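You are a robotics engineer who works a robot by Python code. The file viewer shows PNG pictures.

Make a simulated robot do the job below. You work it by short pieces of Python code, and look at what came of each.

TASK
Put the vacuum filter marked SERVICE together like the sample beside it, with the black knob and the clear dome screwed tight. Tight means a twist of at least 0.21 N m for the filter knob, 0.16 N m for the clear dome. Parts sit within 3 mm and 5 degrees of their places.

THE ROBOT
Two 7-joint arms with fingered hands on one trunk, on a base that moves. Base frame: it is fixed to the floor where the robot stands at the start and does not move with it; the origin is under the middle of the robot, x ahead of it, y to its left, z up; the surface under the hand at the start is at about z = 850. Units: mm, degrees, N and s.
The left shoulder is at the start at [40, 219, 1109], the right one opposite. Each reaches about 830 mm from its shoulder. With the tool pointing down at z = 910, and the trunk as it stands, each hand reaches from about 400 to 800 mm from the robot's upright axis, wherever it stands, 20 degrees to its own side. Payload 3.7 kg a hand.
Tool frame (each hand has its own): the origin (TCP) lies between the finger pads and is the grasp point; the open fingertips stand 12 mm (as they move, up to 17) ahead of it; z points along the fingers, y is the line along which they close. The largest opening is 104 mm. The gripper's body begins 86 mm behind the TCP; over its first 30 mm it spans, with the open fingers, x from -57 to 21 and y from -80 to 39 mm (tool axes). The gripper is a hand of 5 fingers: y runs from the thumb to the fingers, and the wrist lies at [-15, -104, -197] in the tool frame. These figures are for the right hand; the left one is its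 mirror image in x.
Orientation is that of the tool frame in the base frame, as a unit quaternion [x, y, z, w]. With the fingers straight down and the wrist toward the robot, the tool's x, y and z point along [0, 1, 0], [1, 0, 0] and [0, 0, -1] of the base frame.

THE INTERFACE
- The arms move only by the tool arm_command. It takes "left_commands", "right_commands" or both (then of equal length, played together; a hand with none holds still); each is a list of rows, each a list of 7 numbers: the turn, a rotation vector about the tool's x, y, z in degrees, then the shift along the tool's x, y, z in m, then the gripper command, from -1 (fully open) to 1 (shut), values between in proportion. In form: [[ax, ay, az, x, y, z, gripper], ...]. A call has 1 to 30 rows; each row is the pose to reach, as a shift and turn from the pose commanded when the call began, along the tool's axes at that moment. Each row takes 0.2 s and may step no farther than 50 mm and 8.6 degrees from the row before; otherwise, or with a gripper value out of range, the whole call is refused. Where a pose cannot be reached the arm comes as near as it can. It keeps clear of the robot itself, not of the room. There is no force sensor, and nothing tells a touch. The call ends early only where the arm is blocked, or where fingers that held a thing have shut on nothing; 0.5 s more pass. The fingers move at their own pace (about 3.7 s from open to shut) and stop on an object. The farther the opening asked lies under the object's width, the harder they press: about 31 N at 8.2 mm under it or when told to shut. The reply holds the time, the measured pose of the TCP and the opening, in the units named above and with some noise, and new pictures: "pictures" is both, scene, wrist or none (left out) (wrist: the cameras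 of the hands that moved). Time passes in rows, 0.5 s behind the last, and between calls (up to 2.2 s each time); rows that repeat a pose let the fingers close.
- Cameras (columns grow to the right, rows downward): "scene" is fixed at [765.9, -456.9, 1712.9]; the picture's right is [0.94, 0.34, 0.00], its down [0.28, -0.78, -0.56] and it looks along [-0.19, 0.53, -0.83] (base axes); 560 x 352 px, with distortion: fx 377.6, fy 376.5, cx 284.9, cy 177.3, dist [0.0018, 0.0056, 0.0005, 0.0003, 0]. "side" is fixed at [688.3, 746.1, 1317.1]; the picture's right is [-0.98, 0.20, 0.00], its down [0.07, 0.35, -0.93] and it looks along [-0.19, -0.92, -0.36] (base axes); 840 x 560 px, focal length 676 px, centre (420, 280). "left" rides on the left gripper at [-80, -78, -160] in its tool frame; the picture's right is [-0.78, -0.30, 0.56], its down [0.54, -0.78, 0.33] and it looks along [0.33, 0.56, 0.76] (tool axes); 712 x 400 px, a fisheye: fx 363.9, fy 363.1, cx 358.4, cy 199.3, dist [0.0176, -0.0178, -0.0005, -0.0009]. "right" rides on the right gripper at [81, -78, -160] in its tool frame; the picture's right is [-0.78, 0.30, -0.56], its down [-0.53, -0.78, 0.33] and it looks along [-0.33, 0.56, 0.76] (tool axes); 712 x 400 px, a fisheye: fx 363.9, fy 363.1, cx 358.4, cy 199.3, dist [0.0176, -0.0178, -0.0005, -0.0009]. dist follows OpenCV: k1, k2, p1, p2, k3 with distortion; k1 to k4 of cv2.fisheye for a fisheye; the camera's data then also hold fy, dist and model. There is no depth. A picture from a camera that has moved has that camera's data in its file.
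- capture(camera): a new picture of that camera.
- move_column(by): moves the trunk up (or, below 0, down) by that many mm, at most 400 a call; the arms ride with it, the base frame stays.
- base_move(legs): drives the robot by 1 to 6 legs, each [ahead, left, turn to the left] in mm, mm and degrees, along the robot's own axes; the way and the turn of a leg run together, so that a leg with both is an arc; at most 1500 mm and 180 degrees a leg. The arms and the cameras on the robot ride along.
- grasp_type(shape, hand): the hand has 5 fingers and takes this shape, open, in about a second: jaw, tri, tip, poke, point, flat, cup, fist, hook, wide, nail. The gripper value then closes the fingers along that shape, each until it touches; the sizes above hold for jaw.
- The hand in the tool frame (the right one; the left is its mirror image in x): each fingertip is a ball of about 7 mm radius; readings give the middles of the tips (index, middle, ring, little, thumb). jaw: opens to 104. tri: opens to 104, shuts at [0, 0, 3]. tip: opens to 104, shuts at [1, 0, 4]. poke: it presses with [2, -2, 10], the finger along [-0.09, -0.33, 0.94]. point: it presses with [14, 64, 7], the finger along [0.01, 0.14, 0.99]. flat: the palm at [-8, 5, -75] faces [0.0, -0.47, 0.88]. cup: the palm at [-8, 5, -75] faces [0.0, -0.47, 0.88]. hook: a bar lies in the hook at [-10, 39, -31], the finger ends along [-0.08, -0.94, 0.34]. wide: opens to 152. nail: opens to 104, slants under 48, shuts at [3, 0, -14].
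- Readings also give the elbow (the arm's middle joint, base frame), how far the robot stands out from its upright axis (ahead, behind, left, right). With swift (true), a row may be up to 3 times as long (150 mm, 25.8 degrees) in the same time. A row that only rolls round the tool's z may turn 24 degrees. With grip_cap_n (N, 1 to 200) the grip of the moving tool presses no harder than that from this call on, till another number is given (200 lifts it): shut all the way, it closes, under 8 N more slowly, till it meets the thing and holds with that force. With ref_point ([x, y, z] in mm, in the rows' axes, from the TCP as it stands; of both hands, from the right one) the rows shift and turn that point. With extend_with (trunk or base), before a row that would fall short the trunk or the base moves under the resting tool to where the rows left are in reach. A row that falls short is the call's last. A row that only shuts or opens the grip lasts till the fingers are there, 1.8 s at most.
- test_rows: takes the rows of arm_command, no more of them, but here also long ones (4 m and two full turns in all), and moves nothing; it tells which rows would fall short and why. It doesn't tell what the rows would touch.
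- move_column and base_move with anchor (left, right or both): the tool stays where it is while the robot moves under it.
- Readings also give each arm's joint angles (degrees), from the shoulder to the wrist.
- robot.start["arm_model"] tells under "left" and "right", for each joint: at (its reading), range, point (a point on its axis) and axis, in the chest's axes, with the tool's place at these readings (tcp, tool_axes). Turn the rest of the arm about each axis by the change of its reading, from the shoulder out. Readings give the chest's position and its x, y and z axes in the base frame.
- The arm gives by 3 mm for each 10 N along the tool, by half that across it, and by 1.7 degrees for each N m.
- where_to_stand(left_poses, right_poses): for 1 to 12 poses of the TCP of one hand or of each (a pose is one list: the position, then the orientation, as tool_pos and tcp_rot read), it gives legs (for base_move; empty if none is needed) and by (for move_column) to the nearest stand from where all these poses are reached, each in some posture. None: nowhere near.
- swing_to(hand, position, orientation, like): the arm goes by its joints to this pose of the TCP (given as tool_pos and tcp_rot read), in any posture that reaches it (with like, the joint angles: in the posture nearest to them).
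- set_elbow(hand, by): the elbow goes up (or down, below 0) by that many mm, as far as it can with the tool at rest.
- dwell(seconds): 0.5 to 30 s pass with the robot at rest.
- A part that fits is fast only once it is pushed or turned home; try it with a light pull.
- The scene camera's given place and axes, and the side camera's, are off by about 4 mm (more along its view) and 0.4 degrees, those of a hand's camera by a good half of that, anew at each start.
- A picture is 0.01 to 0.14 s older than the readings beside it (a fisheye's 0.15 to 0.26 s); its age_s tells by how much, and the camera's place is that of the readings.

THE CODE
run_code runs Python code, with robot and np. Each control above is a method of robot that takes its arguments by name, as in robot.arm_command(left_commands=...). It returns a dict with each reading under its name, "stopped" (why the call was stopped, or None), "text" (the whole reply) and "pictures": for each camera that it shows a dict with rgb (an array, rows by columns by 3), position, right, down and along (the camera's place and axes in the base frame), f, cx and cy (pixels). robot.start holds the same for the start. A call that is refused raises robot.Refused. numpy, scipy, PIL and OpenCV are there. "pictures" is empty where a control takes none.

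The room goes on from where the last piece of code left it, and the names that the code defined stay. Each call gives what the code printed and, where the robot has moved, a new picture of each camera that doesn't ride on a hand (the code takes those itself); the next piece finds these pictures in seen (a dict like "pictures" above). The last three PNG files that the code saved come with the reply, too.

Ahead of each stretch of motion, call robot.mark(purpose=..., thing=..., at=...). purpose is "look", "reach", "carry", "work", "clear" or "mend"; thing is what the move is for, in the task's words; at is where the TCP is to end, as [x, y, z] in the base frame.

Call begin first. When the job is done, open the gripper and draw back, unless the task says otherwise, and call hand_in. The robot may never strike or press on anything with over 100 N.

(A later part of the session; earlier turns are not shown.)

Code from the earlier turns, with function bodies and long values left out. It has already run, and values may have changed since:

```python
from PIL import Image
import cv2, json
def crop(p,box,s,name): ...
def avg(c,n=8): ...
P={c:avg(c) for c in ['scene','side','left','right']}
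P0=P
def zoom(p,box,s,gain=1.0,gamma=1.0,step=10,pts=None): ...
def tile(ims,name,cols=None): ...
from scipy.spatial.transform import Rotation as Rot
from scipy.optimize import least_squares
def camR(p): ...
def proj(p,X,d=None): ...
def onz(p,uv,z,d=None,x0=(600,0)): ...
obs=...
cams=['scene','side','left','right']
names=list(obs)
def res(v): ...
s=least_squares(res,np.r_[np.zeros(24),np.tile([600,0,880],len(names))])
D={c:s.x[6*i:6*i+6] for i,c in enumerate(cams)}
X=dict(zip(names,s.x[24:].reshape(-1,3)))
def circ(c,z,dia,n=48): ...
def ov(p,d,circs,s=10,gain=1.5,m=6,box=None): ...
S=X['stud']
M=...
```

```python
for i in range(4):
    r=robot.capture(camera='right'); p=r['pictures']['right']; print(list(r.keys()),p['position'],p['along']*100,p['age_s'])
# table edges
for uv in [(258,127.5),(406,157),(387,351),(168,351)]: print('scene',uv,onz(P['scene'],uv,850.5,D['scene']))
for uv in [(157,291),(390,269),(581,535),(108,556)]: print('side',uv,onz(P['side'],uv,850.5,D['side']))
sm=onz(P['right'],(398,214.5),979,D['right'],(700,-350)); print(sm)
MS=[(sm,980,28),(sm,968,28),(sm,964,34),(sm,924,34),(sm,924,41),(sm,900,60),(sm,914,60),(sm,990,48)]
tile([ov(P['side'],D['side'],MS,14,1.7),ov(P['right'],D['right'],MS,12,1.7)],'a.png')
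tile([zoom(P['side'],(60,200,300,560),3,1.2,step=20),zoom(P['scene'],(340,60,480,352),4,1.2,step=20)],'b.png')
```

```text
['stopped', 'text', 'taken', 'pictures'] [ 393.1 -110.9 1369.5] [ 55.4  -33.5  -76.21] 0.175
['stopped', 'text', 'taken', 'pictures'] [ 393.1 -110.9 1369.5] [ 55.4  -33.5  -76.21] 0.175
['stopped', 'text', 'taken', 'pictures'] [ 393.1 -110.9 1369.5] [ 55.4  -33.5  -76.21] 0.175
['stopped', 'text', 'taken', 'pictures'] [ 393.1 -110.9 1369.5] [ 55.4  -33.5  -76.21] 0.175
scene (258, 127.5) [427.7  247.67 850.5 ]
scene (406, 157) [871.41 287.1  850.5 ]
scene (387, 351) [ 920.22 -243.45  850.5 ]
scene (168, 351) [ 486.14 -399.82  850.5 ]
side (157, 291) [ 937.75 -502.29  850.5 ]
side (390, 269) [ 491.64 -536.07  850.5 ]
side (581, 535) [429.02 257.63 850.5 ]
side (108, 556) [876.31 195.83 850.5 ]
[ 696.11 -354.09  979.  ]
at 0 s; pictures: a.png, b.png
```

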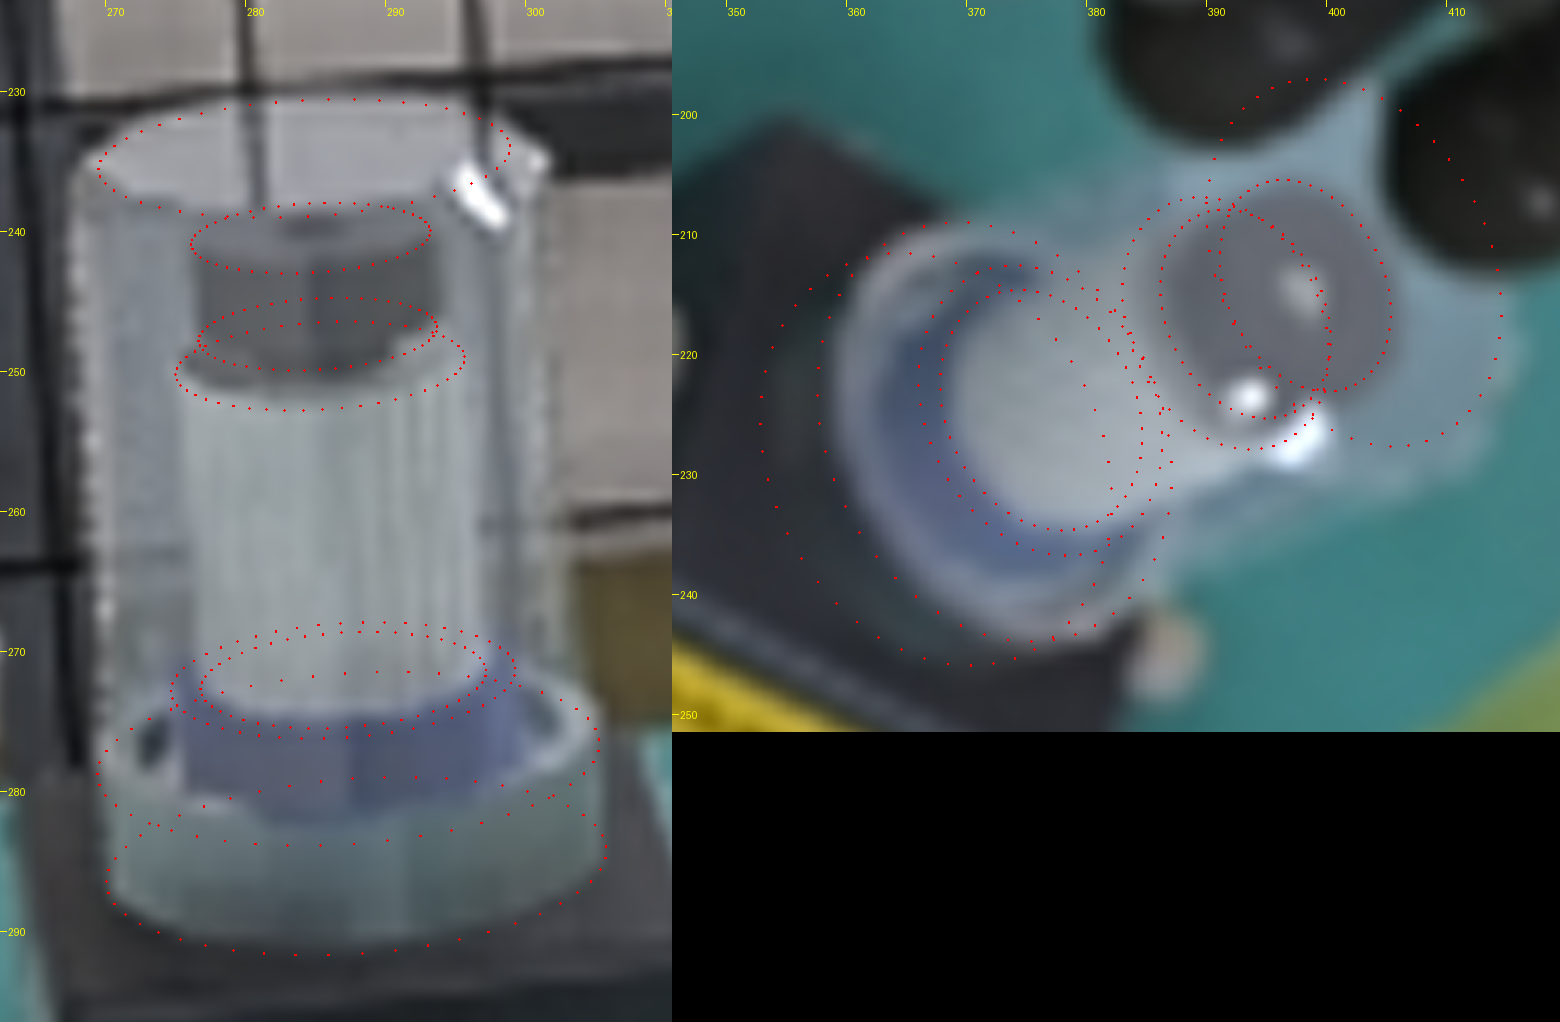

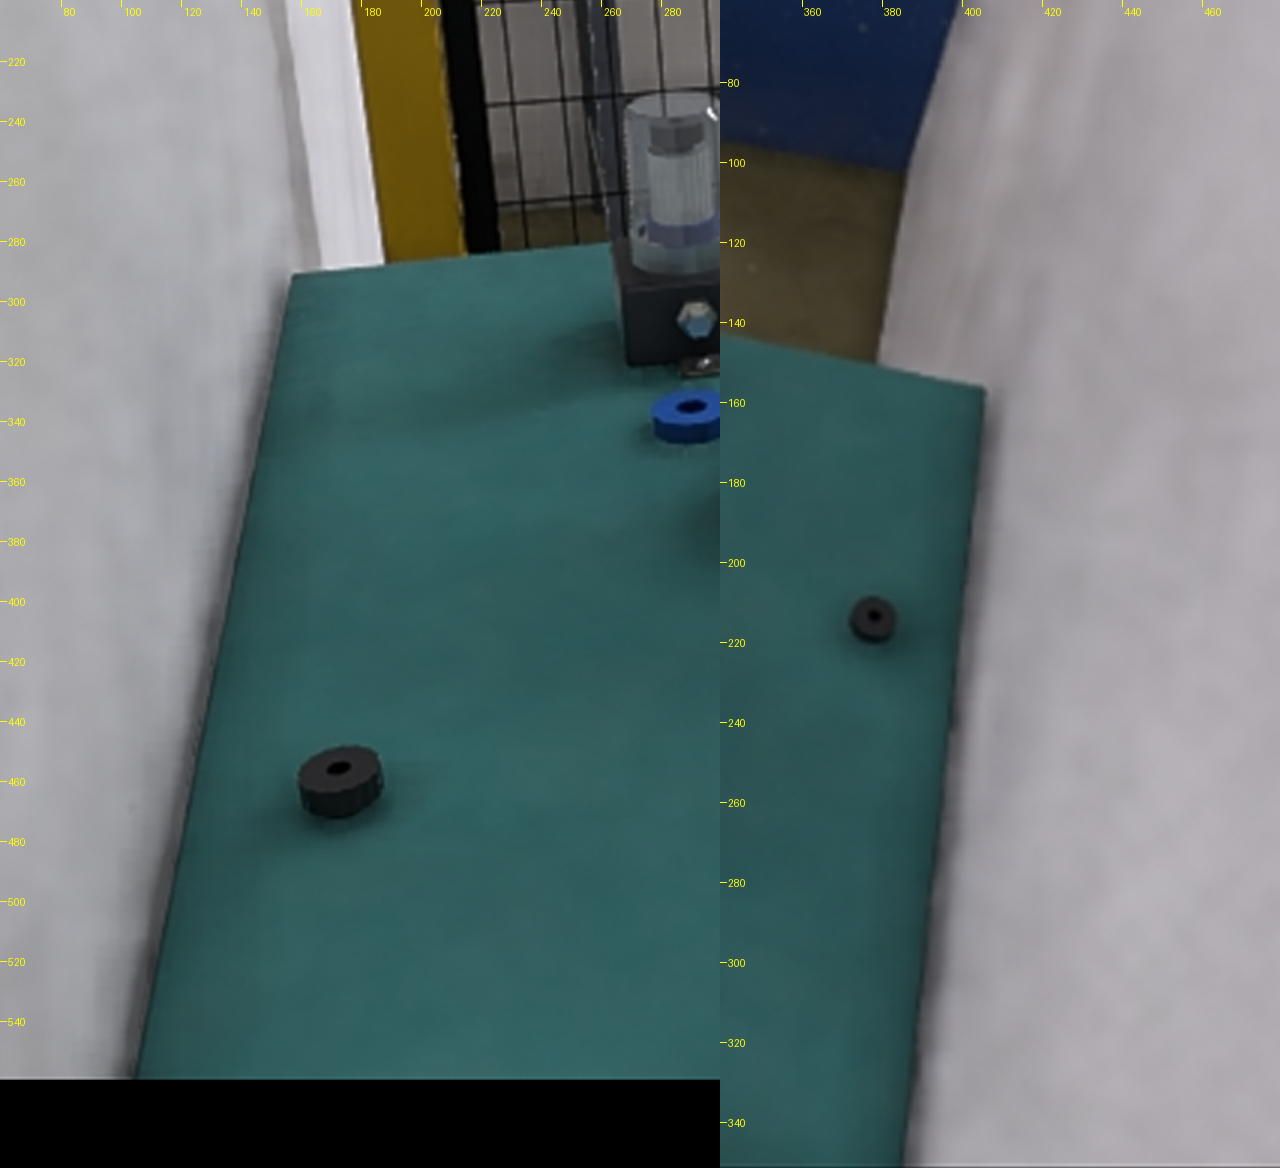

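```python
a=robot.capture(camera='right')['pictures']['right']['rgb'].astype(float); print('noise',np.abs(a-P['right']['rgbf']).mean())
for uv in [(379,148),(386,103)]: print('wall',onz(P['scene'],uv,0,D['scene']))
AM=robot.start['arm_model']; ST=dict(robot.start)
R0=np.array([[0,1,0],[1,0,0],[0,0,-1.]]).T
def Ry(psi,tilt=0): return Rot.from_euler('z',psi,degrees=True).as_matrix()@R0@Rot.from_euler('x',tilt,degrees=True).as_matrix()
def fk(h,q):
    m=AM[h]; R=np.eye(3); t=np.zeros(3); pts=[]
    for i in range(7):
        a=np.array(m['axis'][i]); a=a/np.linalg.norm(a); p=np.array(m['point'][i]); pts.append(R@p+t)
        Ri=Rot.from_rotvec(a*np.radians(q[i]-m['at'][i])).as_matrix()
        t=t+R@(p-Ri@p); R=R@Ri
    return R@m['tcp']+t, R@np.array(m['tool_axes']).T, np.array(pts)
def ik(h,pos,R,q0,chest,w=0.02):
    rg=np.array(AM[h]['range']); q0=np.clip(q0,rg[:,0]+.01,rg[:,1]-.01)
    def f(q):
        p,Rq,_=fk(h,q); return np.r_[p+chest-pos,np.degrees(Rot.from_matrix(Rq@R.T).as_rotvec())*3,w*(q-q0)]
    s=least_squares(f,q0,bounds=(rg[:,0],rg[:,1])); return s.x,np.linalg.norm(s.fun[:6])
CMD={h:[np.array(ST[h+'_tool_pos']),Rot.from_quat(ST[h+'_tcp_rot']).as_matrix()] for h in['left','right']}
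def row(h,pos,R,g,base=None):
    p0,Rc=base or CMD[h]
    return list(np.degrees(Rot.from_matrix(Rc.T@R).as_rotvec()))+list(Rc.T@(np.array(pos)-p0)/1000)+[g]
def test(h,poses):
    r=robot.test_rows(**{h+'_commands':[row(h,p,R,-1) for p,R in poses]}); return r['text']
for h in ['left','right']:
  for sg in (1,-1):
    print(h,sg,test(h,[([627,-130,985],Ry(sg*a)) for a in range(0,200,10)]))
for a in (-40,-20,0,20): print('knob L',a,test('left',[([833,67,950],Ry(a)),([833,67,864],Ry(a))]))
for a in (0,20,40): print('knob R',a,test('right',[([833,67,950],Ry(a)),([833,67,864],Ry(a))]))
```

```text
noise 2.575592813670412
wall [ 815.72 1029.55    0.  ]
wall [ 781.79 1407.9     0.  ]
left 1 left hand would fall short: row 3, 4, 5, 6, 7, 8, 9, 10, 11, 12, 13, 14, 15, 16, 17, 18, 19, 20 (row 3: joint 2 at its end (1 is at the shoulder); short by 3.0 mm and 5.0 degrees; no clear posture reaches the last pose from here; it does with the base 300.0 mm ahead and 0.0 to the left; with extend_with the robot looks for a place from which the rows are in reach)
left fingertips at the last pose, as now bent (base frame): [[568.0, -133.0, 983.0], [570.0, -150.0, 982.0], [572.0, -167.0, 986.0], [577.0, -182.0, 1005.0], [684.0, -119.0, 984.0]]
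left -1 left hand would fall short: row 8, 9, 10, 11, 12, 13, 14, 15, 16, 17, 18, 19, 20 (row 8: joint 2, 4 at its end (1 is at the shoulder); short by 2.0 mm and 5.0 degrees; no clear posture reaches the last pose from here; it does with the base 212.0 mm ahead and -212.0 to the left; with extend_with the robot looks for a place from which the rows are in reach)
left fingertips at the last pose, as now bent (base frame): [[570.0, -113.0, 983.0], [566.0, -130.0, 982.0], [562.0, -146.0, 986.0], [562.0, -162.0, 1005.0], [684.0, -140.0, 984.0]]
right 1 right hand would fall short: row 5, 6, 7, 8, 9, 10, 11, 12, 13, 14, 15, 16, 17, 18, 19, 20 (row 5: joint 7 at its end (1 is at the shoulder); short by 1.0 mm and 6.0 degrees; no clear posture reaches the last pose from here; it does with the base 200.0 mm ahead and 0.0 to the left; with extend_with the robot looks for a place from which the rows are in reach)
right fingertips at the last pose, as now bent (base frame): [[569.0, -146.0, 984.0], [565.0, -130.0, 983.0], [562.0, -113.0, 987.0], [562.0, -98.0, 1006.0], [683.0, -120.0, 985.0]]
right -1 right hand would fall short: row 11, 12, 13, 14, 15, 16, 17, 18, 19, 20 (row 11: the arm is stretched; short by 2.0 mm and 6.0 degrees; no clear posture reaches the last pose from here; it does with the base 200.0 mm ahead and 0.0 to the left; with extend_with the robot looks for a place from which the rows are in reach)
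right fingertips at the last pose, as now bent (base frame): [[567.0, -126.0, 984.0], [569.0, -109.0, 983.0], [572.0, -93.0, 987.0], [577.0, -78.0, 1006.0], [683.0, -141.0, 985.0]]
knob L -40 left hand would fall short: row 1, 2 (row 1: joint 4 at its end (1 is at the shoulder); short by 148.0 mm and 14.0 degrees; no clear posture reaches the last pose from here; it does with the base 200.0 mm ahead and 0.0 to the left; with extend_with the robot looks for a place from which the rows are in reach)
left fingertips at the last pose, as now bent (base frame): [[873.0, 26.0, 862.0], [885.0, 38.0, 861.0], [896.0, 50.0, 865.0], [904.0, 64.0, 884.0], [787.0, 105.0, 863.0]]
knob L -20 left hand would fall short: row 1, 2 (row 1: the arm is stretched; short by 134.0 mm and 6.0 degrees; no clear posture reaches the last pose from here; it does with the base 200.0 mm ahead and 0.0 to the left; with extend_with the robot looks for a place from which the rows are in reach)
left fingertips at the last pose, as now bent (base frame): [[885.0, 42.0, 862.0], [891.0, 58.0, 861.0], [898.0, 73.0, 865.0], [901.0, 88.0, 884.0], [777.0, 88.0, 863.0]]
knob L 0 left hand would fall short: row 1, 2 (row 1: the arm is stretched; short by 129.0 mm and 0.0 degrees; no clear posture reaches the last pose from here; it does with the base 200.0 mm ahead and 0.0 to the left; with extend_with the robot looks for a place from which the rows are in reach)
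left fingertips at the last pose, as now bent (base frame): [[890.0, 61.0, 862.0], [891.0, 78.0, 861.0], [892.0, 95.0, 865.0], [889.0, 110.0, 884.0], [773.0, 67.0, 863.0]]
knob L 20 left hand would fall short: row 1, 2 (row 1: the arm is stretched; short by 133.0 mm and 6.0 degrees; no clear posture reaches the last pose from here; it does with the base 200.0 mm ahead and 0.0 to the left; with extend_with the robot looks for a place from which the rows are in reach)
left fingertips at the last pose, as now bent (base frame): [[889.0, 82.0, 862.0], [884.0, 98.0, 861.0], [879.0, 114.0, 865.0], [871.0, 127.0, 884.0], [777.0, 47.0, 863.0]]
knob R 0 right hand would fall short: row 1, 2 (row 1: the arm is stretched; short by 168.0 mm and 0.0 degrees; no clear posture reaches the last pose from here; it does with the base 200.0 mm ahead and 0.0 to the left; with extend_with the robot looks for a place from which the rows are in reach)
right fingertips at the last pose, as now bent (base frame): [[889.0, 73.0, 863.0], [890.0, 56.0, 862.0], [890.0, 39.0, 866.0], [888.0, 24.0, 885.0], [772.0, 67.0, 864.0]]
knob R 20 right hand would fall short: row 1, 2 (row 1: joint 7 at its end (1 is at the shoulder); short by 166.0 mm and 6.0 degrees; no clear posture reaches the last pose from here; it does with the base 200.0 mm ahead and 0.0 to the left; with extend_with the robot looks for a place from which the rows are in reach)
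right fingertips at the last pose, as now bent (base frame): [[884.0, 92.0, 863.0], [891.0, 76.0, 862.0], [897.0, 60.0, 866.0], [900.0, 46.0, 885.0], [776.0, 46.0, 864.0]]
knob R 40 right hand would fall short: row 1, 2 (row 1: joint 7 at its end (1 is at the shoulder); short by 200.0 mm and 16.0 degrees; no clear posture reaches the last pose from here; it does with the base 200.0 mm ahead and 0.0 to the left; with extend_with the robot looks for a place from which the rows are in reach)
right fingertips at the last pose, as now bent (base frame): [[872.0, 108.0, 863.0], [884.0, 96.0, 862.0], [895.0, 83.0, 866.0], [903.0, 70.0, 885.0], [786.0, 29.0, 864.0]]
at 0 s; pictures: scene, side
```

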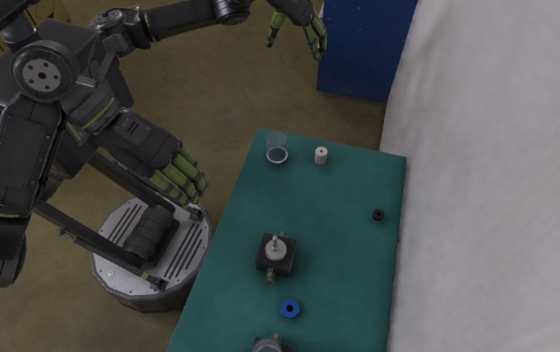

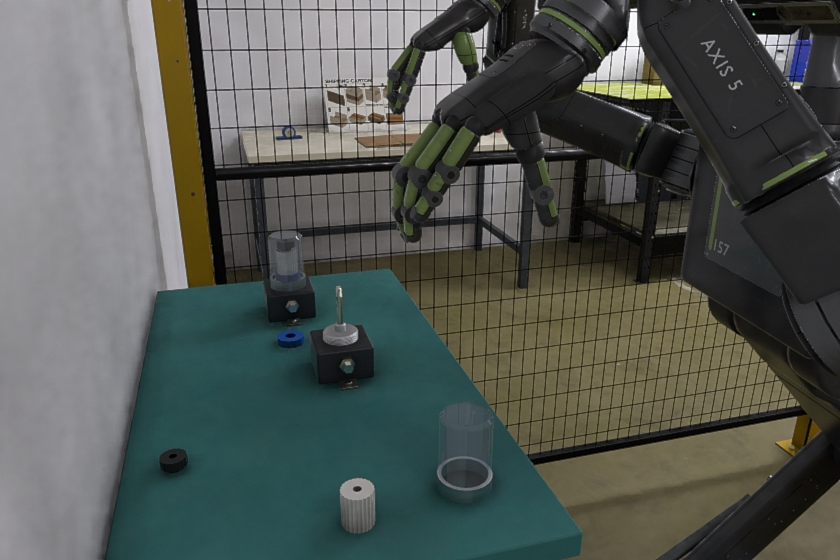

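```python
import re,time
def short(h,poses):
    t=test(h,poses); m=re.search(r'\(row (\d+): ([^;]*);',t)
    return (int(m.group(1))-1,m.group(2)[:28]) if m else (None,'ok')
t0=time.time()
for h,sh in [('left',(190,-150,0)),('left',(190,-150,100)),('left',(200,-230,60)),('left',(160,-200,60)),('right',(200,100,0)),('right',(200,100,100))]:
    sh=np.array(sh); out=[]
    for sg in (1,-1):
        A=[sg*a for a in range(0,290,10)]
        i,w=short(h,[(np.array([627,-130,980])-sh,Ry(a)) for a in A]); out.append((A[i] if i is not None else None,w))
    for n,p in [('blue',(698,-233,862)),('filt',(640,195,880)),('knob',(833,67,864)),('dome',(521,159,925))]:
        p=np.array(p)-sh; out.append((n,short(h,[(p+[0,0,150],Ry(0)),(p,Ry(0))])))
    print(h,sh,out)
print(time.time()-t0)
```

```text
left [ 190 -150    0] [(140, 'joint 3, 7 at its end (1 is '), (-190, 'joint 3, 7 at its end (1 is '), ('blue', (None, 'ok')), ('filt', (None, 'ok')), ('knob', (None, 'ok')), ('dome', (1, 'joint 4 at its end (1 is at '))]
left [ 190 -150  100] [(130, 'joint 3, 7 at its end (1 is '), (-190, 'joint 3, 7 at its end (1 is '), ('blue', (None, 'ok')), ('filt', (None, 'ok')), ('knob', (None, 'ok')), ('dome', (1, 'joint 4 at its end (1 is at '))]
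left [ 200 -230   60] [(130, 'joint 3, 7 at its end (1 is '), (-190, 'joint 3, 7 at its end (1 is '), ('blue', (None, 'ok')), ('filt', (None, 'ok')), ('knob', (None, 'ok')), ('dome', (None, 'ok'))]
left [ 160 -200   60] [(140, 'joint 3, 7 at its end (1 is '), (-190, 'joint 3, 7 at its end (1 is '), ('blue', (None, 'ok')), ('filt', (None, 'ok')), ('knob', (None, 'ok')), ('dome', (None, 'ok'))]
right [200 100   0] [(50, 'joint 7 at its end (1 is at '), (-190, 'joint 7 at its end (1 is at '), ('blue', (None, 'ok')), ('filt', (None, 'ok')), ('knob', (None, 'ok')), ('dome', (None, 'ok'))]
right [200 100 100] [(50, 'joint 7 at its end (1 is at '), (-190, 'joint 7 at its end (1 is at '), ('blue', (None, 'ok')), ('filt', (None, 'ok')), ('knob', (None, 'ok')), ('dome', (None, 'ok'))]
39.87879490852356
at 0 s; pictures: scene, side
```

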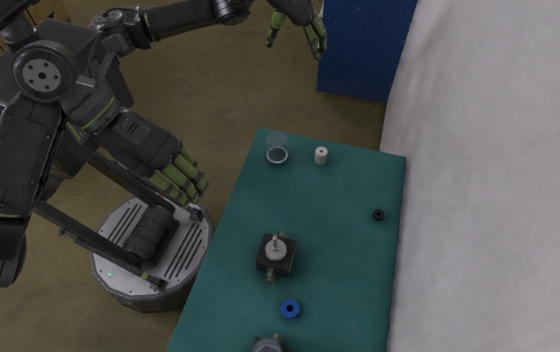

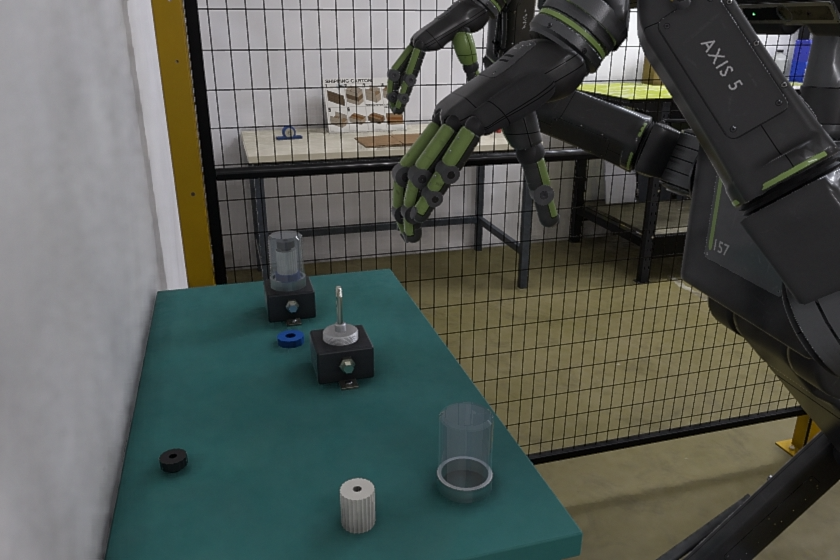

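```python
print('legs',[onz(P['right'],uv,0,D['right']) for uv in [(75,262),(245,345)]],'fence',onz(P['side'],(560,460),0,D['side'],(200,-1000)))
print('base rim',[onz(P['scene'],uv,250,D['scene'],(0,0)) for uv in [(212,240),(93,255),(150,296)]])
LOG=[]
def keep(r):
    LOG.append({k:v for k,v in r.items() if k!='pictures'}); return r
robot.mark(purpose='reach',thing='blue disc',at=[698,-235,869])
r=keep(robot.base_move(legs=[[170,-200,0]])); print(r['text'])
r=keep(robot.grasp_type(shape='tri',hand='left')); print(r['text'])
V=[]  # hand camera views
V.append(dict(tag='start',p=P0['left'],r=ST))
def view(tag,n=6):
    p=avg('left',n); V.append(dict(tag=tag,p=p,r=LOG[-1])); return p
p=view('stand'); PR=avg('right')
Image.fromarray(np.vstack([p['rgb'],PR['rgb']])).save('a.png')
```

```text
legs [array([481.11, 204.92,   0.  ]), array([ 533.66, -491.66,    0.  ])] fence [-118.74 -962.35    0.  ]
base rim [array([248.42,  81.69, 250.  ]), array([-182.44, -144.71,  250.  ]), array([ 127.18, -212.55,  250.  ])]
time: 2.5
left_tool_pos: [703.8, 37.5, 1170.7]
left_tcp_rot: [0.707, 0.707, -0.001, -0.002]
left_finger_gap: 103.6
left_shape: jaw
left_fingertips: [[-6.1, 57.8, 2.8], [11.0, 60.0, 4.3], [28.1, 60.5, 0.2], [43.4, 57.3, -18.9], [0.1, -59.3, 2.5]]
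left_joint angles: [94.8, 35.6, -42.9, 86.8, 60.5, -112.6, 34.3]
left_elbow: [471.0, 193.2, 1148.2]
right_tool_pos: [637.5, -392.7, 1211.8]
right_tcp_rot: [0.707, 0.707, -0.002, -0.001]
right_finger_gap: 103.6
right_shape: jaw
right_fingertips: [[6.1, 58.2, 3.4], [-11.1, 58.3, 4.1], [-27.9, 59.0, 0.5], [-42.4, 57.0, -19.4], [0.7, -59.1, 1.8]]
right_joint angles: [109.2, 37.7, -55.1, 94.8, -103.2, 114.2, -130.2]
right_elbow: [450.5, -598.4, 1202.6]
trunk travel left (down, up): [-346.0, 126.0]
robot x, y, heading: [164.8, -196.8, -0.4]
stands out: [614.0, 375.0, 472.0, 479.0]
chest position: [168.3, -200.1, 1108.6]
chest axes: [[1.0, -0.0001, -0.0024], [0.0001, 1.0, 0.0], [0.0024, 0.0, 1.0]]
time: 3.4
left_tool_pos: [703.6, 37.9, 1170.8]
left_tcp_rot: [0.707, 0.707, 0.0, -0.001]
left_finger_gap: 102.2
left_shape: tri
left_fingertips: [[-8.6, 58.0, 3.2], [9.1, 58.8, 4.3], [25.1, -7.2, -52.2], [36.3, -7.3, -56.9], [0.1, -59.3, 2.5]]
left_joint angles: [94.8, 35.6, -42.9, 86.8, 60.5, -112.5, 34.3]
left_elbow: [466.4, 195.3, 1146.1]
right_tool_pos: [637.3, -392.5, 1212.0]
right_tcp_rot: [0.707, 0.707, -0.001, 0.0]
right_finger_gap: 103.6
right_shape: jaw
right_fingertips: [[6.1, 58.2, 3.4], [-11.1, 58.3, 4.1], [-27.9, 59.0, 0.5], [-42.4, 57.0, -19.4], [0.7, -59.1, 1.8]]
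right_joint angles: [109.2, 37.7, -55.1, 94.8, -103.3, 114.2, -130.2]
right_elbow: [450.5, -598.4, 1202.6]
trunk travel left (down, up): [-346.0, 126.0]
robot x, y, heading: [164.8, -196.7, -0.4]
stands out: [613.0, 376.0, 472.0, 479.0]
chest position: [168.0, -199.9, 1108.6]
chest axes: [[1.0, 0.0, -0.0022], [0.0, 1.0, -0.0001], [0.0022, 0.0001, 1.0]]
at 3 s; pictures: scene, side, a.png
```

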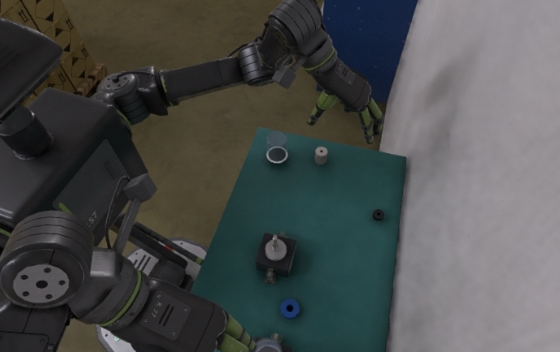

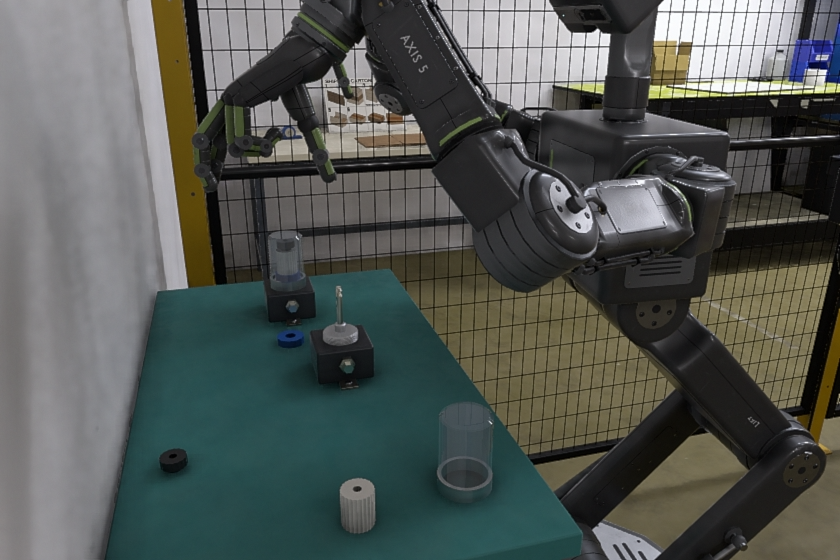

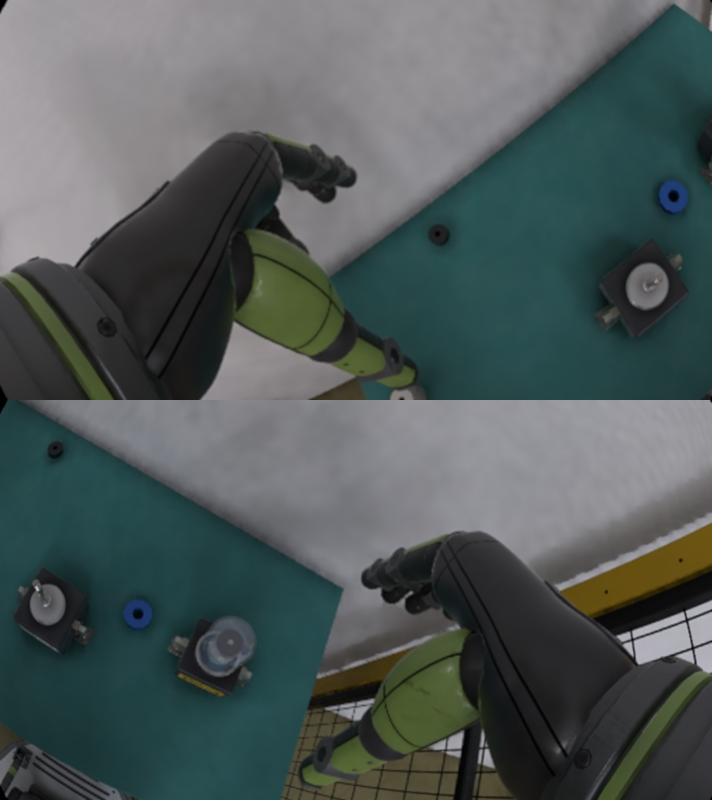

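```python
def pose_of(r,h='left'): return np.array(r[h+'_tool_pos'],float),Rot.from_quat(r[h+'_tcp_rot']).as_matrix()
CMD['left']=[np.array([703.7,37.7,1170.8]),Ry(0)]
G={'left':-1.0}
def gv(mm): return float(np.clip(1-mm/52,-1,1))
def bez(C,t):
    C=[np.array(c,float) for c in C]
    while len(C)>1: C=[a*(1-t)+b*t for a,b in zip(C[:-1],C[1:])]
    return C[0]
def ease(n): 
    t=np.arange(1,n+1)/n; return .35*t+.65*(1-np.cos(np.pi*t))/2
def yaw_of(R): return np.degrees(np.arctan2(R[1,1]-R[0,0],R[0,1]+R[1,0]))
def show(r):
    p,R=pose_of(r); pc,Rc=CMD['left']
    print('t',r['time'],'stop',r['stopped'],'pos',p,'err',p-pc,'roterr',np.degrees(Rot.from_matrix(R@Rc.T).as_rotvec()),'gap',r['left_finger_gap'])
    ft=r['left_fingertips']; print('   tips',ft[0],ft[1],ft[4],'q',r['left_joint angles'],'elbow',r['left_elbow'],'chest',r['chest position'])
def send(poses,**kw):
    rows=[[float(x) for x in row('left',p,R,g)] for p,R,g in poses]
    r=keep(robot.arm_command(left_commands=rows,**kw))
    CMD['left']=[np.array(poses[-1][0],float),poses[-1][1]]; G['left']=poses[-1][2]
    LOG[-1]['cmd']=[CMD['left'][0].copy(),CMD['left'][1].copy()]
    show(r)
    if r['stopped']: print(r['text'])
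    return r
def path(C,n,R1=None,g=None):
    p0,Ra=CMD['left']; R1=Ra if R1 is None else R1; g=G['left'] if g is None else g
    w=Rot.from_matrix(R1@Ra.T).as_rotvec()
    return [(bez([p0]+list(C),t),Rot.from_rotvec(w*t).as_matrix()@Ra,g) for t in ease(n)]
ps=path([(700,-233,1100),(698,-233,905)],16,Ry(0),gv(64))
print(test('left',[(p,R) for p,R,g in ps]))
robot.mark(purpose='reach',thing='blue disc',at=[698,-233,869])
r=send(ps)
p=view('overblue'); Image.fromarray(p['rgb']).resize((1424,800),Image.BICUBIC).save('a.png')
```

```text
every row is in reach
left fingertips at the last pose, as now bent (base frame): [[754.0, -241.0, 903.0], [755.0, -224.0, 902.0], [689.0, -208.0, 958.0], [688.0, -196.0, 963.0], [637.0, -233.0, 904.0]]
t 7.7 stop None pos [ 694.8 -233.4  907.7] err [-3.2 -0.4  2.7] roterr [0.08 0.08 0.  ] gap 64.4
   tips [-8.7, 39.2, 3.6] [8.9, 38.8, 3.6] [0.3, -40.2, 2.2] q [81.5, 11.7, -80.0, 92.6, 45.7, -90.5, 76.6] elbow [519.3, 64.7, 1066.0] chest [168.2, -201.3, 1108.5]
at 8 s; pictures: scene, side, a.png
```

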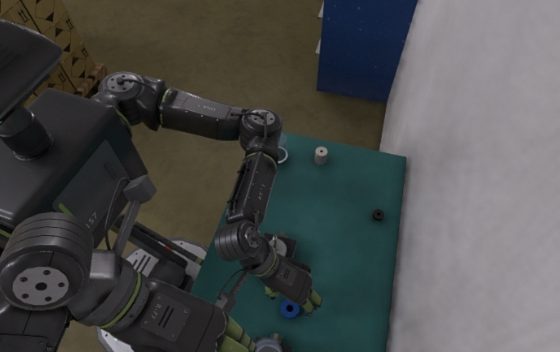

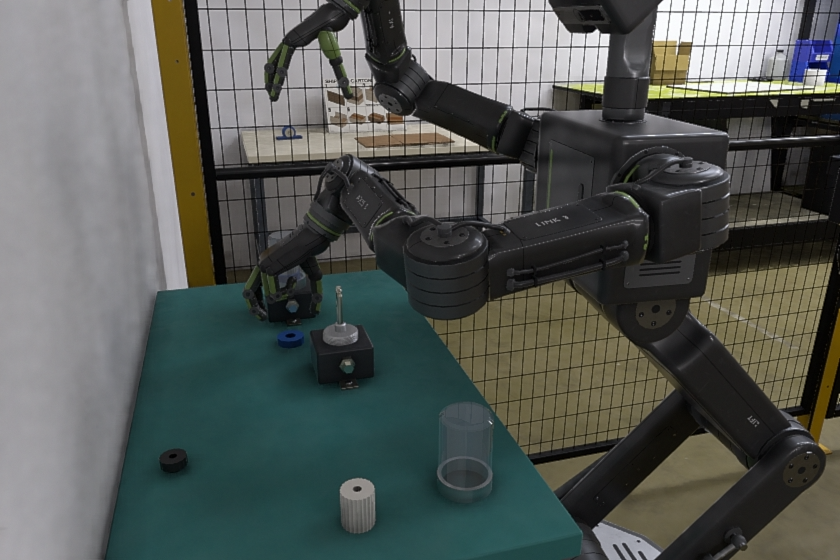

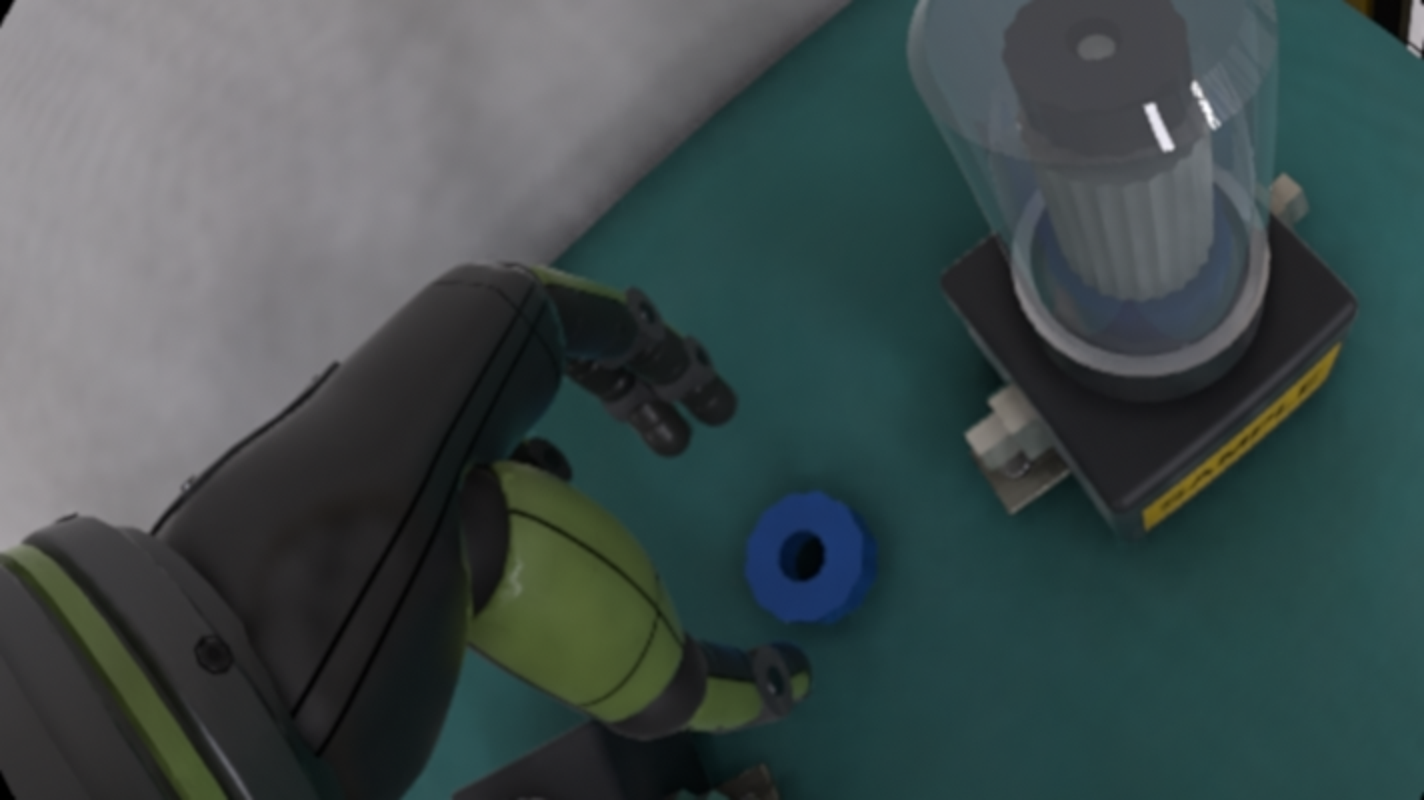

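```python
from scipy.ndimage import map_coordinates, gaussian_filter1d
def rays(p,uv,d=None):
    uv=np.atleast_2d(np.array(uv,float)); x=(uv[:,0]-p['cx'])/p['f']; y=(uv[:,1]-p['cy'])/p.get('fy',p['f']); m=p.get('model')
    if m=='fisheye':
        td=np.hypot(x,y)+1e-12; th=td.copy(); k=p['dist']
        for i in range(20): th=td/(1+k[0]*th**2+k[1]*th**4+k[2]*th**6+k[3]*th**8)
        Y=np.c_[x/td*np.sin(th),y/td*np.sin(th),np.cos(th)]
    else:
        if m=='radial':
            q=cv2.undistortPoints(np.c_[x,y][:,None,:],np.eye(3),np.array(p['dist']))[:,0]; x,y=q[:,0],q[:,1]
        Y=np.c_[x,y,np.ones(len(x))]
    R=camR(p); o=np.array(p['position'],float)
    if d is not None: Y=Y@Rot.from_rotvec(np.radians(d[3:])).as_matrix().T; o=o+d[:3]@R
    W=Y@R; return o,W/np.linalg.norm(W,axis=1)[:,None]
def back(p,uv,z,d=None):
    o,W=rays(p,uv,d); return o+W*((z-o[2])/W[:,2])[:,None]
def edges(p,d,c,z,dia,w=(1,1,1),sign=1,rng=3,n=48,arc=None):
    # sign=+1: channel rises outward
    I=p['rgbf']@np.array(w,float); A=proj(p,circ(c,z,dia,n),d); T=np.roll(A,-1,0)-np.roll(A,1,0); N=np.c_[T[:,1],-T[:,0]]; N/=np.linalg.norm(N,axis=1)[:,None]
    if ((A-A.mean(0))*N).sum()<0: N=-N
    s=np.arange(-rng,rng+.01,.1); out=[]
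    for i in range(n):
        if arc is not None and not any(((i*360/n-a0)%360)<=(a1-a0) for a0,a1 in arc): continue
        Q=A[i]+s[:,None]*N[i]; v=map_coordinates(I[max(0,int(A[i,1])-20):int(A[i,1])+20,max(0,int(A[i,0])-20):int(A[i,0])+20],[Q[:,1]-max(0,int(A[i,1])-20),Q[:,0]-max(0,int(A[i,0])-20)],order=3,mode='nearest')
        g=gaussian_filter1d(np.gradient(v),3,mode='nearest'); g=g*sign if sign else np.abs(g); j=g.argmax()
        if 0<j<len(s)-1 and g[j]>0: out.append(Q[j])
    return np.array(out)
def fitc(p,d,c,z,dia,fixd=False,it=3,rng=3,**kw):
    c=np.array(c[:2],float)
    for k in range(it):
        E=edges(p,d,c,z,dia,rng=rng if k==0 else min(rng,2),**kw); B=back(p,E,z,d)[:,:2]
        s=least_squares(lambda q:np.linalg.norm(B-q[:2],axis=1)-(dia if fixd else q[2])/2,np.r_[c,dia],loss='soft_l1',f_scale=.15)
        c=s.x[:2]; dia=dia if fixd else s.x[2]
    return dict(c=np.r_[c,z],dia=dia,rms=np.std(s.fun),n=len(E),uv=proj(p,np.r_[c,z],d)[0],E=E)
def pf(f,t=''): print(t,f['c'],'dia %.2f rms %.2f n %d'%(f['dia'],f['rms'],f['n']),f['uv'])
VV={v['tag']:v for v in V}
VIEW={'scene':('scene',P0['scene']),'side':('side',P0['side']),'R0':('right',P0['right']),'R1':('right',PR),'start':('left',P0['left']),'stand':('left',V[1]['p']),'overblue':('left',V[2]['p'])}
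OB={}
for n in obs:
    for c,uv in obs[n].items(): OB[(n,{'right':'R0','left':'start'}.get(c,c))]=np.array(uv)
for t,(c,p) in VIEW.items():
    for n,dia,w in [('blue',16,(0,1,1)),('knob',8.4,(1,1,1)),('filter',8.6,(1,1,1))]:
        uv=proj(p,X[n],D[c])[0]
        if not(8<uv[0]<p['rgb'].shape[1]-8 and 8<uv[1]<p['rgb'].shape[0]-8) or (t=='overblue' and n!='blue'): continue
        f=fitc(p,D[c],X[n],X[n][2],dia,w=w,rng=4 if n=='blue' else 2.5); pf(f,t+' '+n); OB[(n,t)]=f['uv']
tile([zoom(V[1]['p'],(615,250,685,320),9,1.3,pts=proj(V[1]['p'],[X['stud']],D['left'])),zoom(PR,(10,165,80,235),9,1.3,pts=proj(PR,[X['stud']],D['right']))],'a.png')
tile([ov(V[2]['p'],D['left'],M['blue'],10,2),zoom(V[2]['p'],(490,0,650,210),4,1.6)],'b.png')
```

```text
scene blue [ 698.02 -232.55  863.23] dia 14.77 rms 0.17 n 48 [289.31 307.84]
scene knob [833.04  66.63 866.83] dia 7.56 rms 0.00 n 48 [378.11 213.44]
scene filter [640.55 194.5  890.35] dia 7.18 rms 0.21 n 48 [320.96 150.79]
side blue [ 697.9  -231.65  863.23] dia 15.21 rms 0.28 n 48 [290.03 335.13]
side knob [833.4   67.01 866.83] dia 8.27 rms 0.12 n 48 [172.48 455.56]
side filter [640.64 194.9  890.35] dia 8.38 rms 0.11 n 48 [356.71 488.46]
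R0 blue [ 697.44 -232.66  863.23] dia 14.88 rms 0.31 n 48 [298.8  196.75]
R0 knob [833.47  66.8  866.83] dia 6.77 rms 0.18 n 48 [196.02  47.62]
R0 filter [640.26 194.69 890.35] dia 7.33 rms 0.14 n 48 [69.29 68.45]
R1 blue [ 697.43 -232.88  863.23] dia 15.23 rms 0.29 n 46 [137.53 213.27]
R1 knob [834.06  68.16 866.83] dia 7.38 rms 0.12 n 48 [54.71 47.24]
start blue [ 697.59 -232.42  863.23] dia 14.40 rms 0.09 n 48 [683.1   40.78]
start knob [833.2   66.65 866.83] dia 6.61 rms 0.15 n 48 [495.57  80.86]
start filter [640.66 194.49 890.35] dia 7.33 rms 0.19 n 48 [484.69 217.52]
stand blue [ 697.18 -231.99  863.23] dia 15.00 rms 0.15 n 48 [673.26 195.51]
stand knob [833.21  67.94 866.83] dia 6.66 rms 0.21 n 48 [436.95 233.54]
overblue blue [ 696.1  -231.67  863.23] dia 16.03 rms 0.11 n 48 [400.25 277.59]
at 8 s; pictures: a.png, b.png
```

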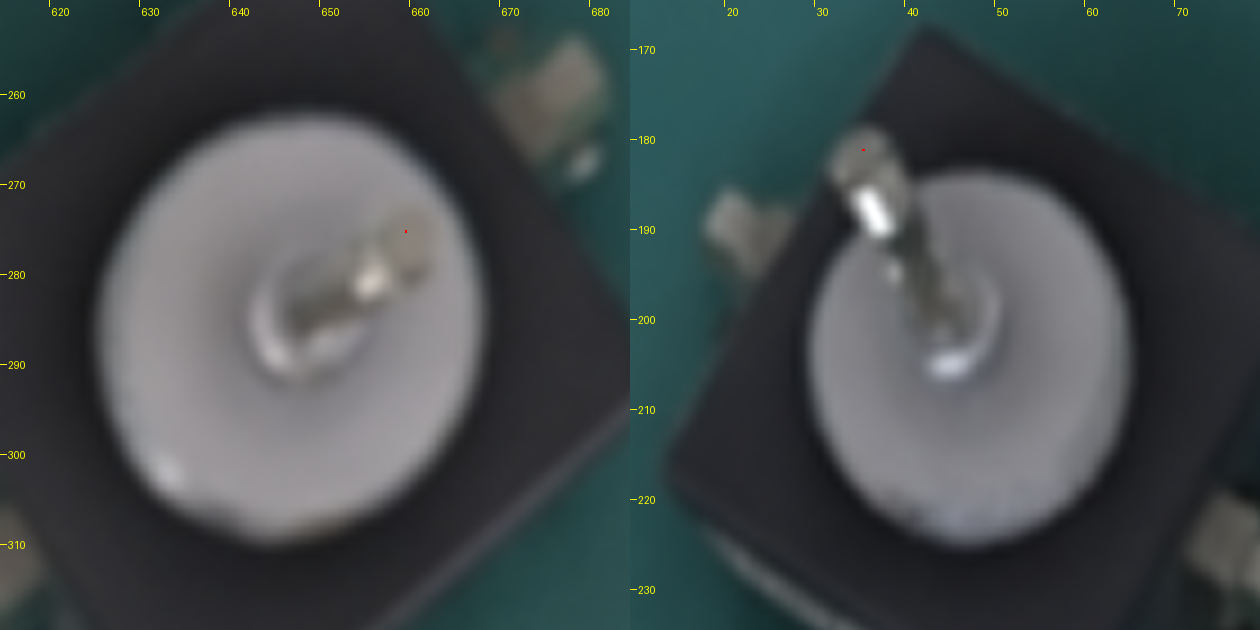

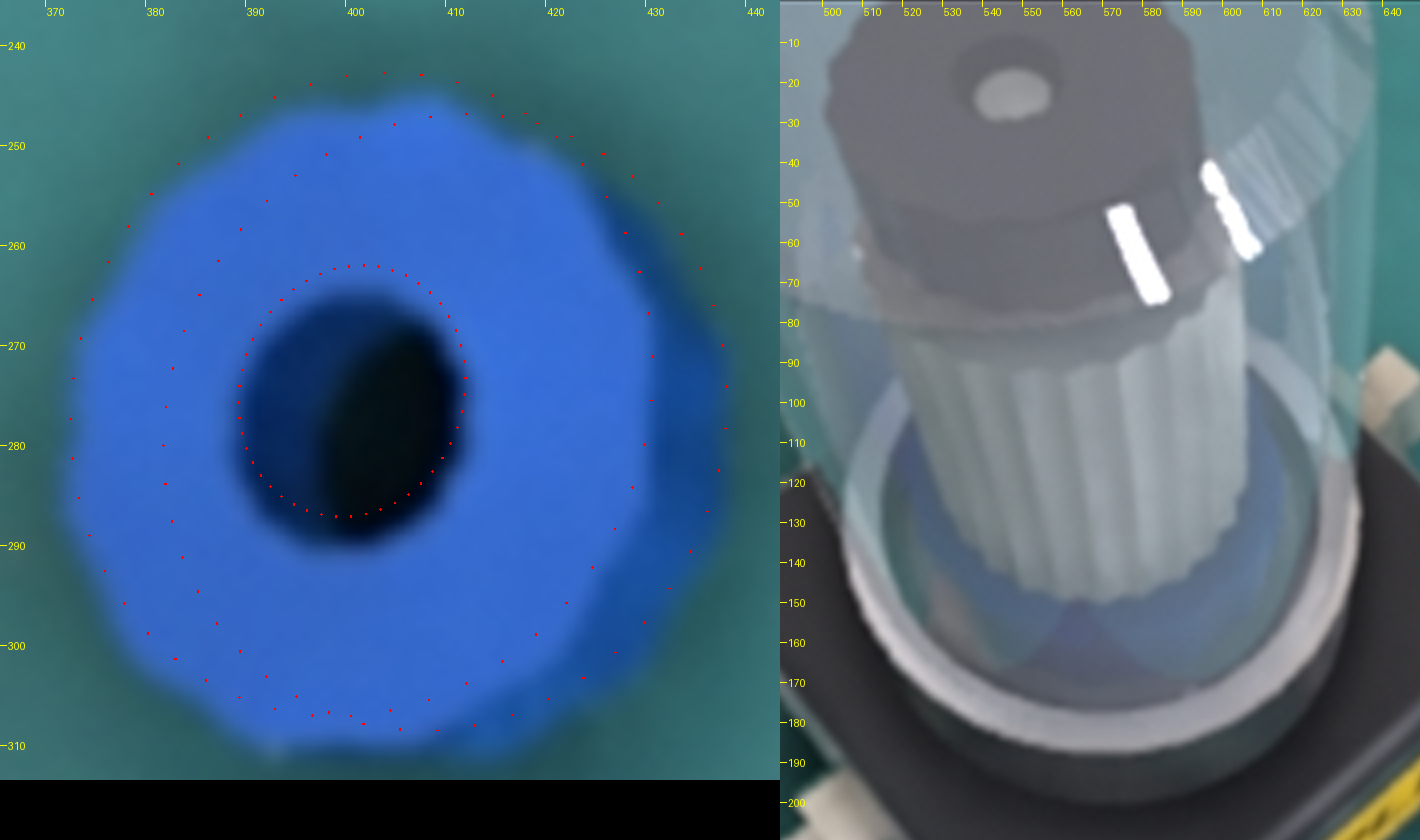

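```python
OB[('stud','stand')]=np.array([659.7,275.3]); OB[('stud','R1')]=np.array([35.4,181.6])
OB[('smknob','overblue')]=np.array([490+(1005-780)/4-.5,72/4-.5]); OB[('smknob','side')]=np.array([284.6,239.8]); X['smknob']=np.r_[sm[:2],980]
EXTRA=[]
def BA(sp=.25,sr=.08,verbose=True):
    global D,X,DV
    names=sorted({n for n,t in OB}); hv=[t for t in VIEW if VIEW[t][0] in('left','right') and any(k[1]==t for k in OB)]
    def un(v):
        D={c:v[6*i:6*i+6] for i,c in enumerate(cams)}; k=24+3*len(names)
        return D,dict(zip(names,v[24:k].reshape(-1,3))),dict(zip(hv,v[k:].reshape(-1,6)))
    def res(v):
        D,X,E=un(v); r=[]
        for (n,t),uv in OB.items():
            c,p=VIEW[t]; r+=list((proj(p,X[n],D[c]+E.get(t,0))[0]-uv)/(0.4 if n in('stud','smknob','dring') else .2))
        for c in cams:
            k=1 if c in('scene','side') else .6
            r+=list(D[c][:3]/(3*k))+list(D[c][3:]/(.3*k))
        for t in hv: r+=list(E[t][:3]/sp)+list(E[t][3:]/sr)
        for f in EXTRA: r+=list(f(D,X,E))
        return np.array(r)
    s=least_squares(res,np.r_[np.concatenate([D[c] for c in cams]),np.concatenate([X[n] for n in names]),np.zeros(6*len(hv))])
    D,Xn,E=un(s.x); X.update(Xn); DV={t:D[VIEW[t][0]]+E.get(t,0) for t in VIEW}
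    sd=un(np.sqrt(np.diag(np.linalg.inv(s.jac.T@s.jac))))
    if verbose:
        print('chi2',2*s.cost,len(s.fun)-len(s.x))
        for c in cams: print(c,D[c],sd[0][c])
        for n in names: print(n,X[n],sd[1][n])
        print({k:s.fun[2*i:2*i+2] for i,k in enumerate(OB) if np.abs(s.fun[2*i:2*i+2]).max()>1.5})
BA()
for v in V:
    p,R=pose_of(v['r']); print(v['tag'],R.T@(v['p']['position']-p),np.degrees(Rot.from_matrix(camR(v['p'])@R).as_rotvec()))
def tipsov(v,d,s=8,box=(310,170,420,370)):
    p,R=pose_of(v['r']); pts=[]
    for i in (0,1,4):
        c=p+R@v['r']['left_fingertips'][i]; a=c-v['p']['position']; a/=np.linalg.norm(a); u=np.cross(a,[0,0,1]); u/=np.linalg.norm(u); w=np.cross(a,u)
        t=np.linspace(0,6.28,40); pts+=list(proj(v['p'],c+7*(np.outer(np.cos(t),u)+np.outer(np.sin(t),w)),d))
    return zoom(v['p'],box,s,2.2,pts=pts)
tipsov(V[2],D['left'],6).save('a.png')
```

```text
chi2 23.343857430949647 40
scene [ 0.1  -2.39 -0.47  0.04  0.14  0.13] [2.31 2.35 1.74 0.14 0.15 0.12]
side [-1.23 -2.38  2.23  0.13  0.03 -0.  ] [1.77 2.03 1.91 0.12 0.09 0.16]
left [ 1.26  1.12  1.96 -0.07  0.03  0.07] [1.3  1.27 1.24 0.11 0.11 0.08]
right [ 0.64 -0.68 -1.11 -0.12  0.03  0.21] [1.27 1.3  1.26 0.11 0.12 0.1 ]
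blue [ 696.42 -232.53  864.14] [1.35 1.35 1.5 ]
dring [520.66 158.69 866.29] [1.45 1.43 1.45]
filter [640.22 193.98 891.56] [1.43 1.4  1.38]
knob [832.25  66.19 868.3 ] [1.45 1.45 1.45]
smknob [ 694.7  -354.71  982.12] [1.5  1.38 1.65]
stud [ 626.49 -130.33  979.19] [1.29 1.3  1.34]
{}
start [ -78.68  -77.02 -158.2 ] [ 38.39  38.6  143.66]
stand [ -79.67  -77.23 -160.4 ] [ 38.51  38.35 143.66]
overblue [ -79.08  -75.22 -158.41] [ 38.52  38.35 143.74]
at 8 s; pictures: a.png
```

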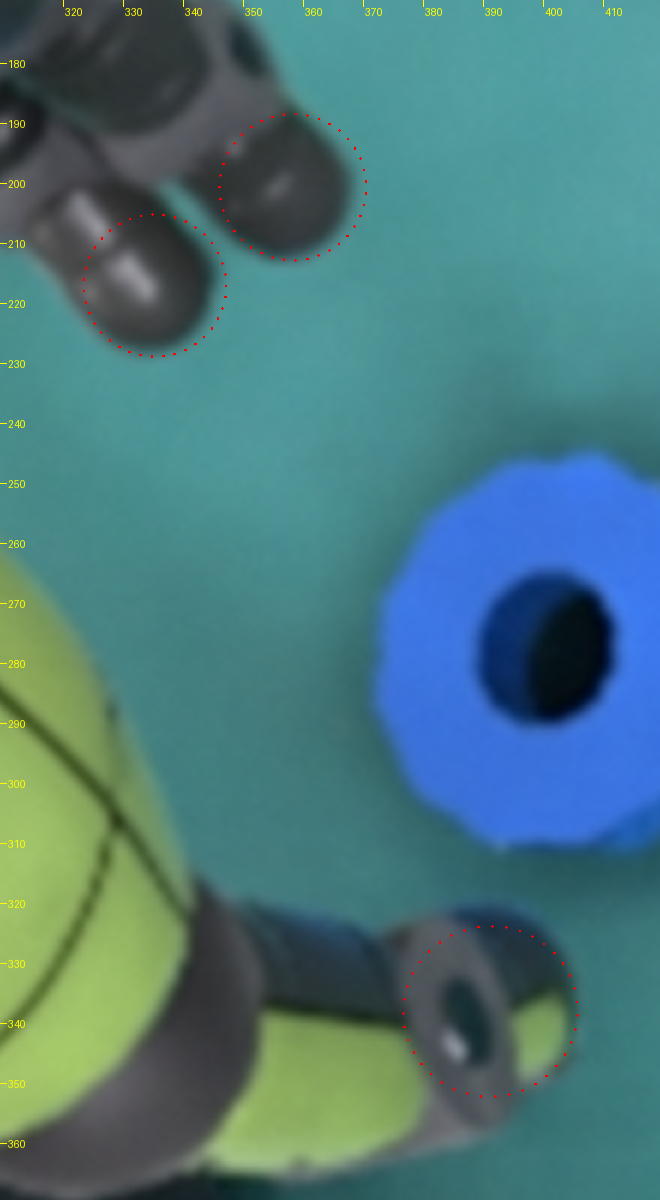

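```python
for l in LOG: print(l['time'],l['right_tool_pos'],l['chest position'],l['robot x, y, heading'])
print(P0['right']['position'],PR['position'],robot.capture(camera='right')['pictures']['right']['position'])
for v in V: print(v['p']['position'],v['r']['left_tool_pos'], fk('left',v['r']['left_joint angles'])[0]@np.array(v['r']['chest axes'])+v['r']['chest position'])
r=robot.test_rows(left_commands=[[0,0,0,0,0,0,G['left']]]); print(r['text'], [k for k in r])
```

```text
2.5 [637.5, -392.7, 1211.8] [168.3, -200.1, 1108.6] [164.8, -196.8, -0.4]
3.4 [637.3, -392.5, 1212.0] [168.0, -199.9, 1108.6] [164.8, -196.7, -0.4]
7.7 [637.2, -394.1, 1212.5] [168.2, -201.3, 1108.5] [164.8, -196.7, -0.4]
[ 393.1 -110.9 1369.5] [ 558.5 -311.3 1370.4] [ 559.8 -312.8 1371.1]
[ 460.2  157.6 1330.1] [537.0, 236.5, 1171.9] [ 535.29  237.59 1172.07]
[ 626.6  -42.  1331.2] [703.6, 37.9, 1170.8] [ 700.29   37.37 1173.61]
[ 619.8 -312.7 1066.1] [694.8, -233.4, 907.7] [ 693.73 -234.11  909.44]
every row is in reach
left fingertips at the last pose, as now bent (base frame): [[735.0, -242.0, 902.0], [735.0, -224.0, 902.0], [689.0, -208.0, 961.0], [688.0, -197.0, 968.0], [656.0, -233.0, 903.0]] ['stopped', 'text', 'every row is in reach', 'left fingertips at the last pose, as now bent (base frame)', 'pictures']
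at 8 s; pictures: scene, side
```

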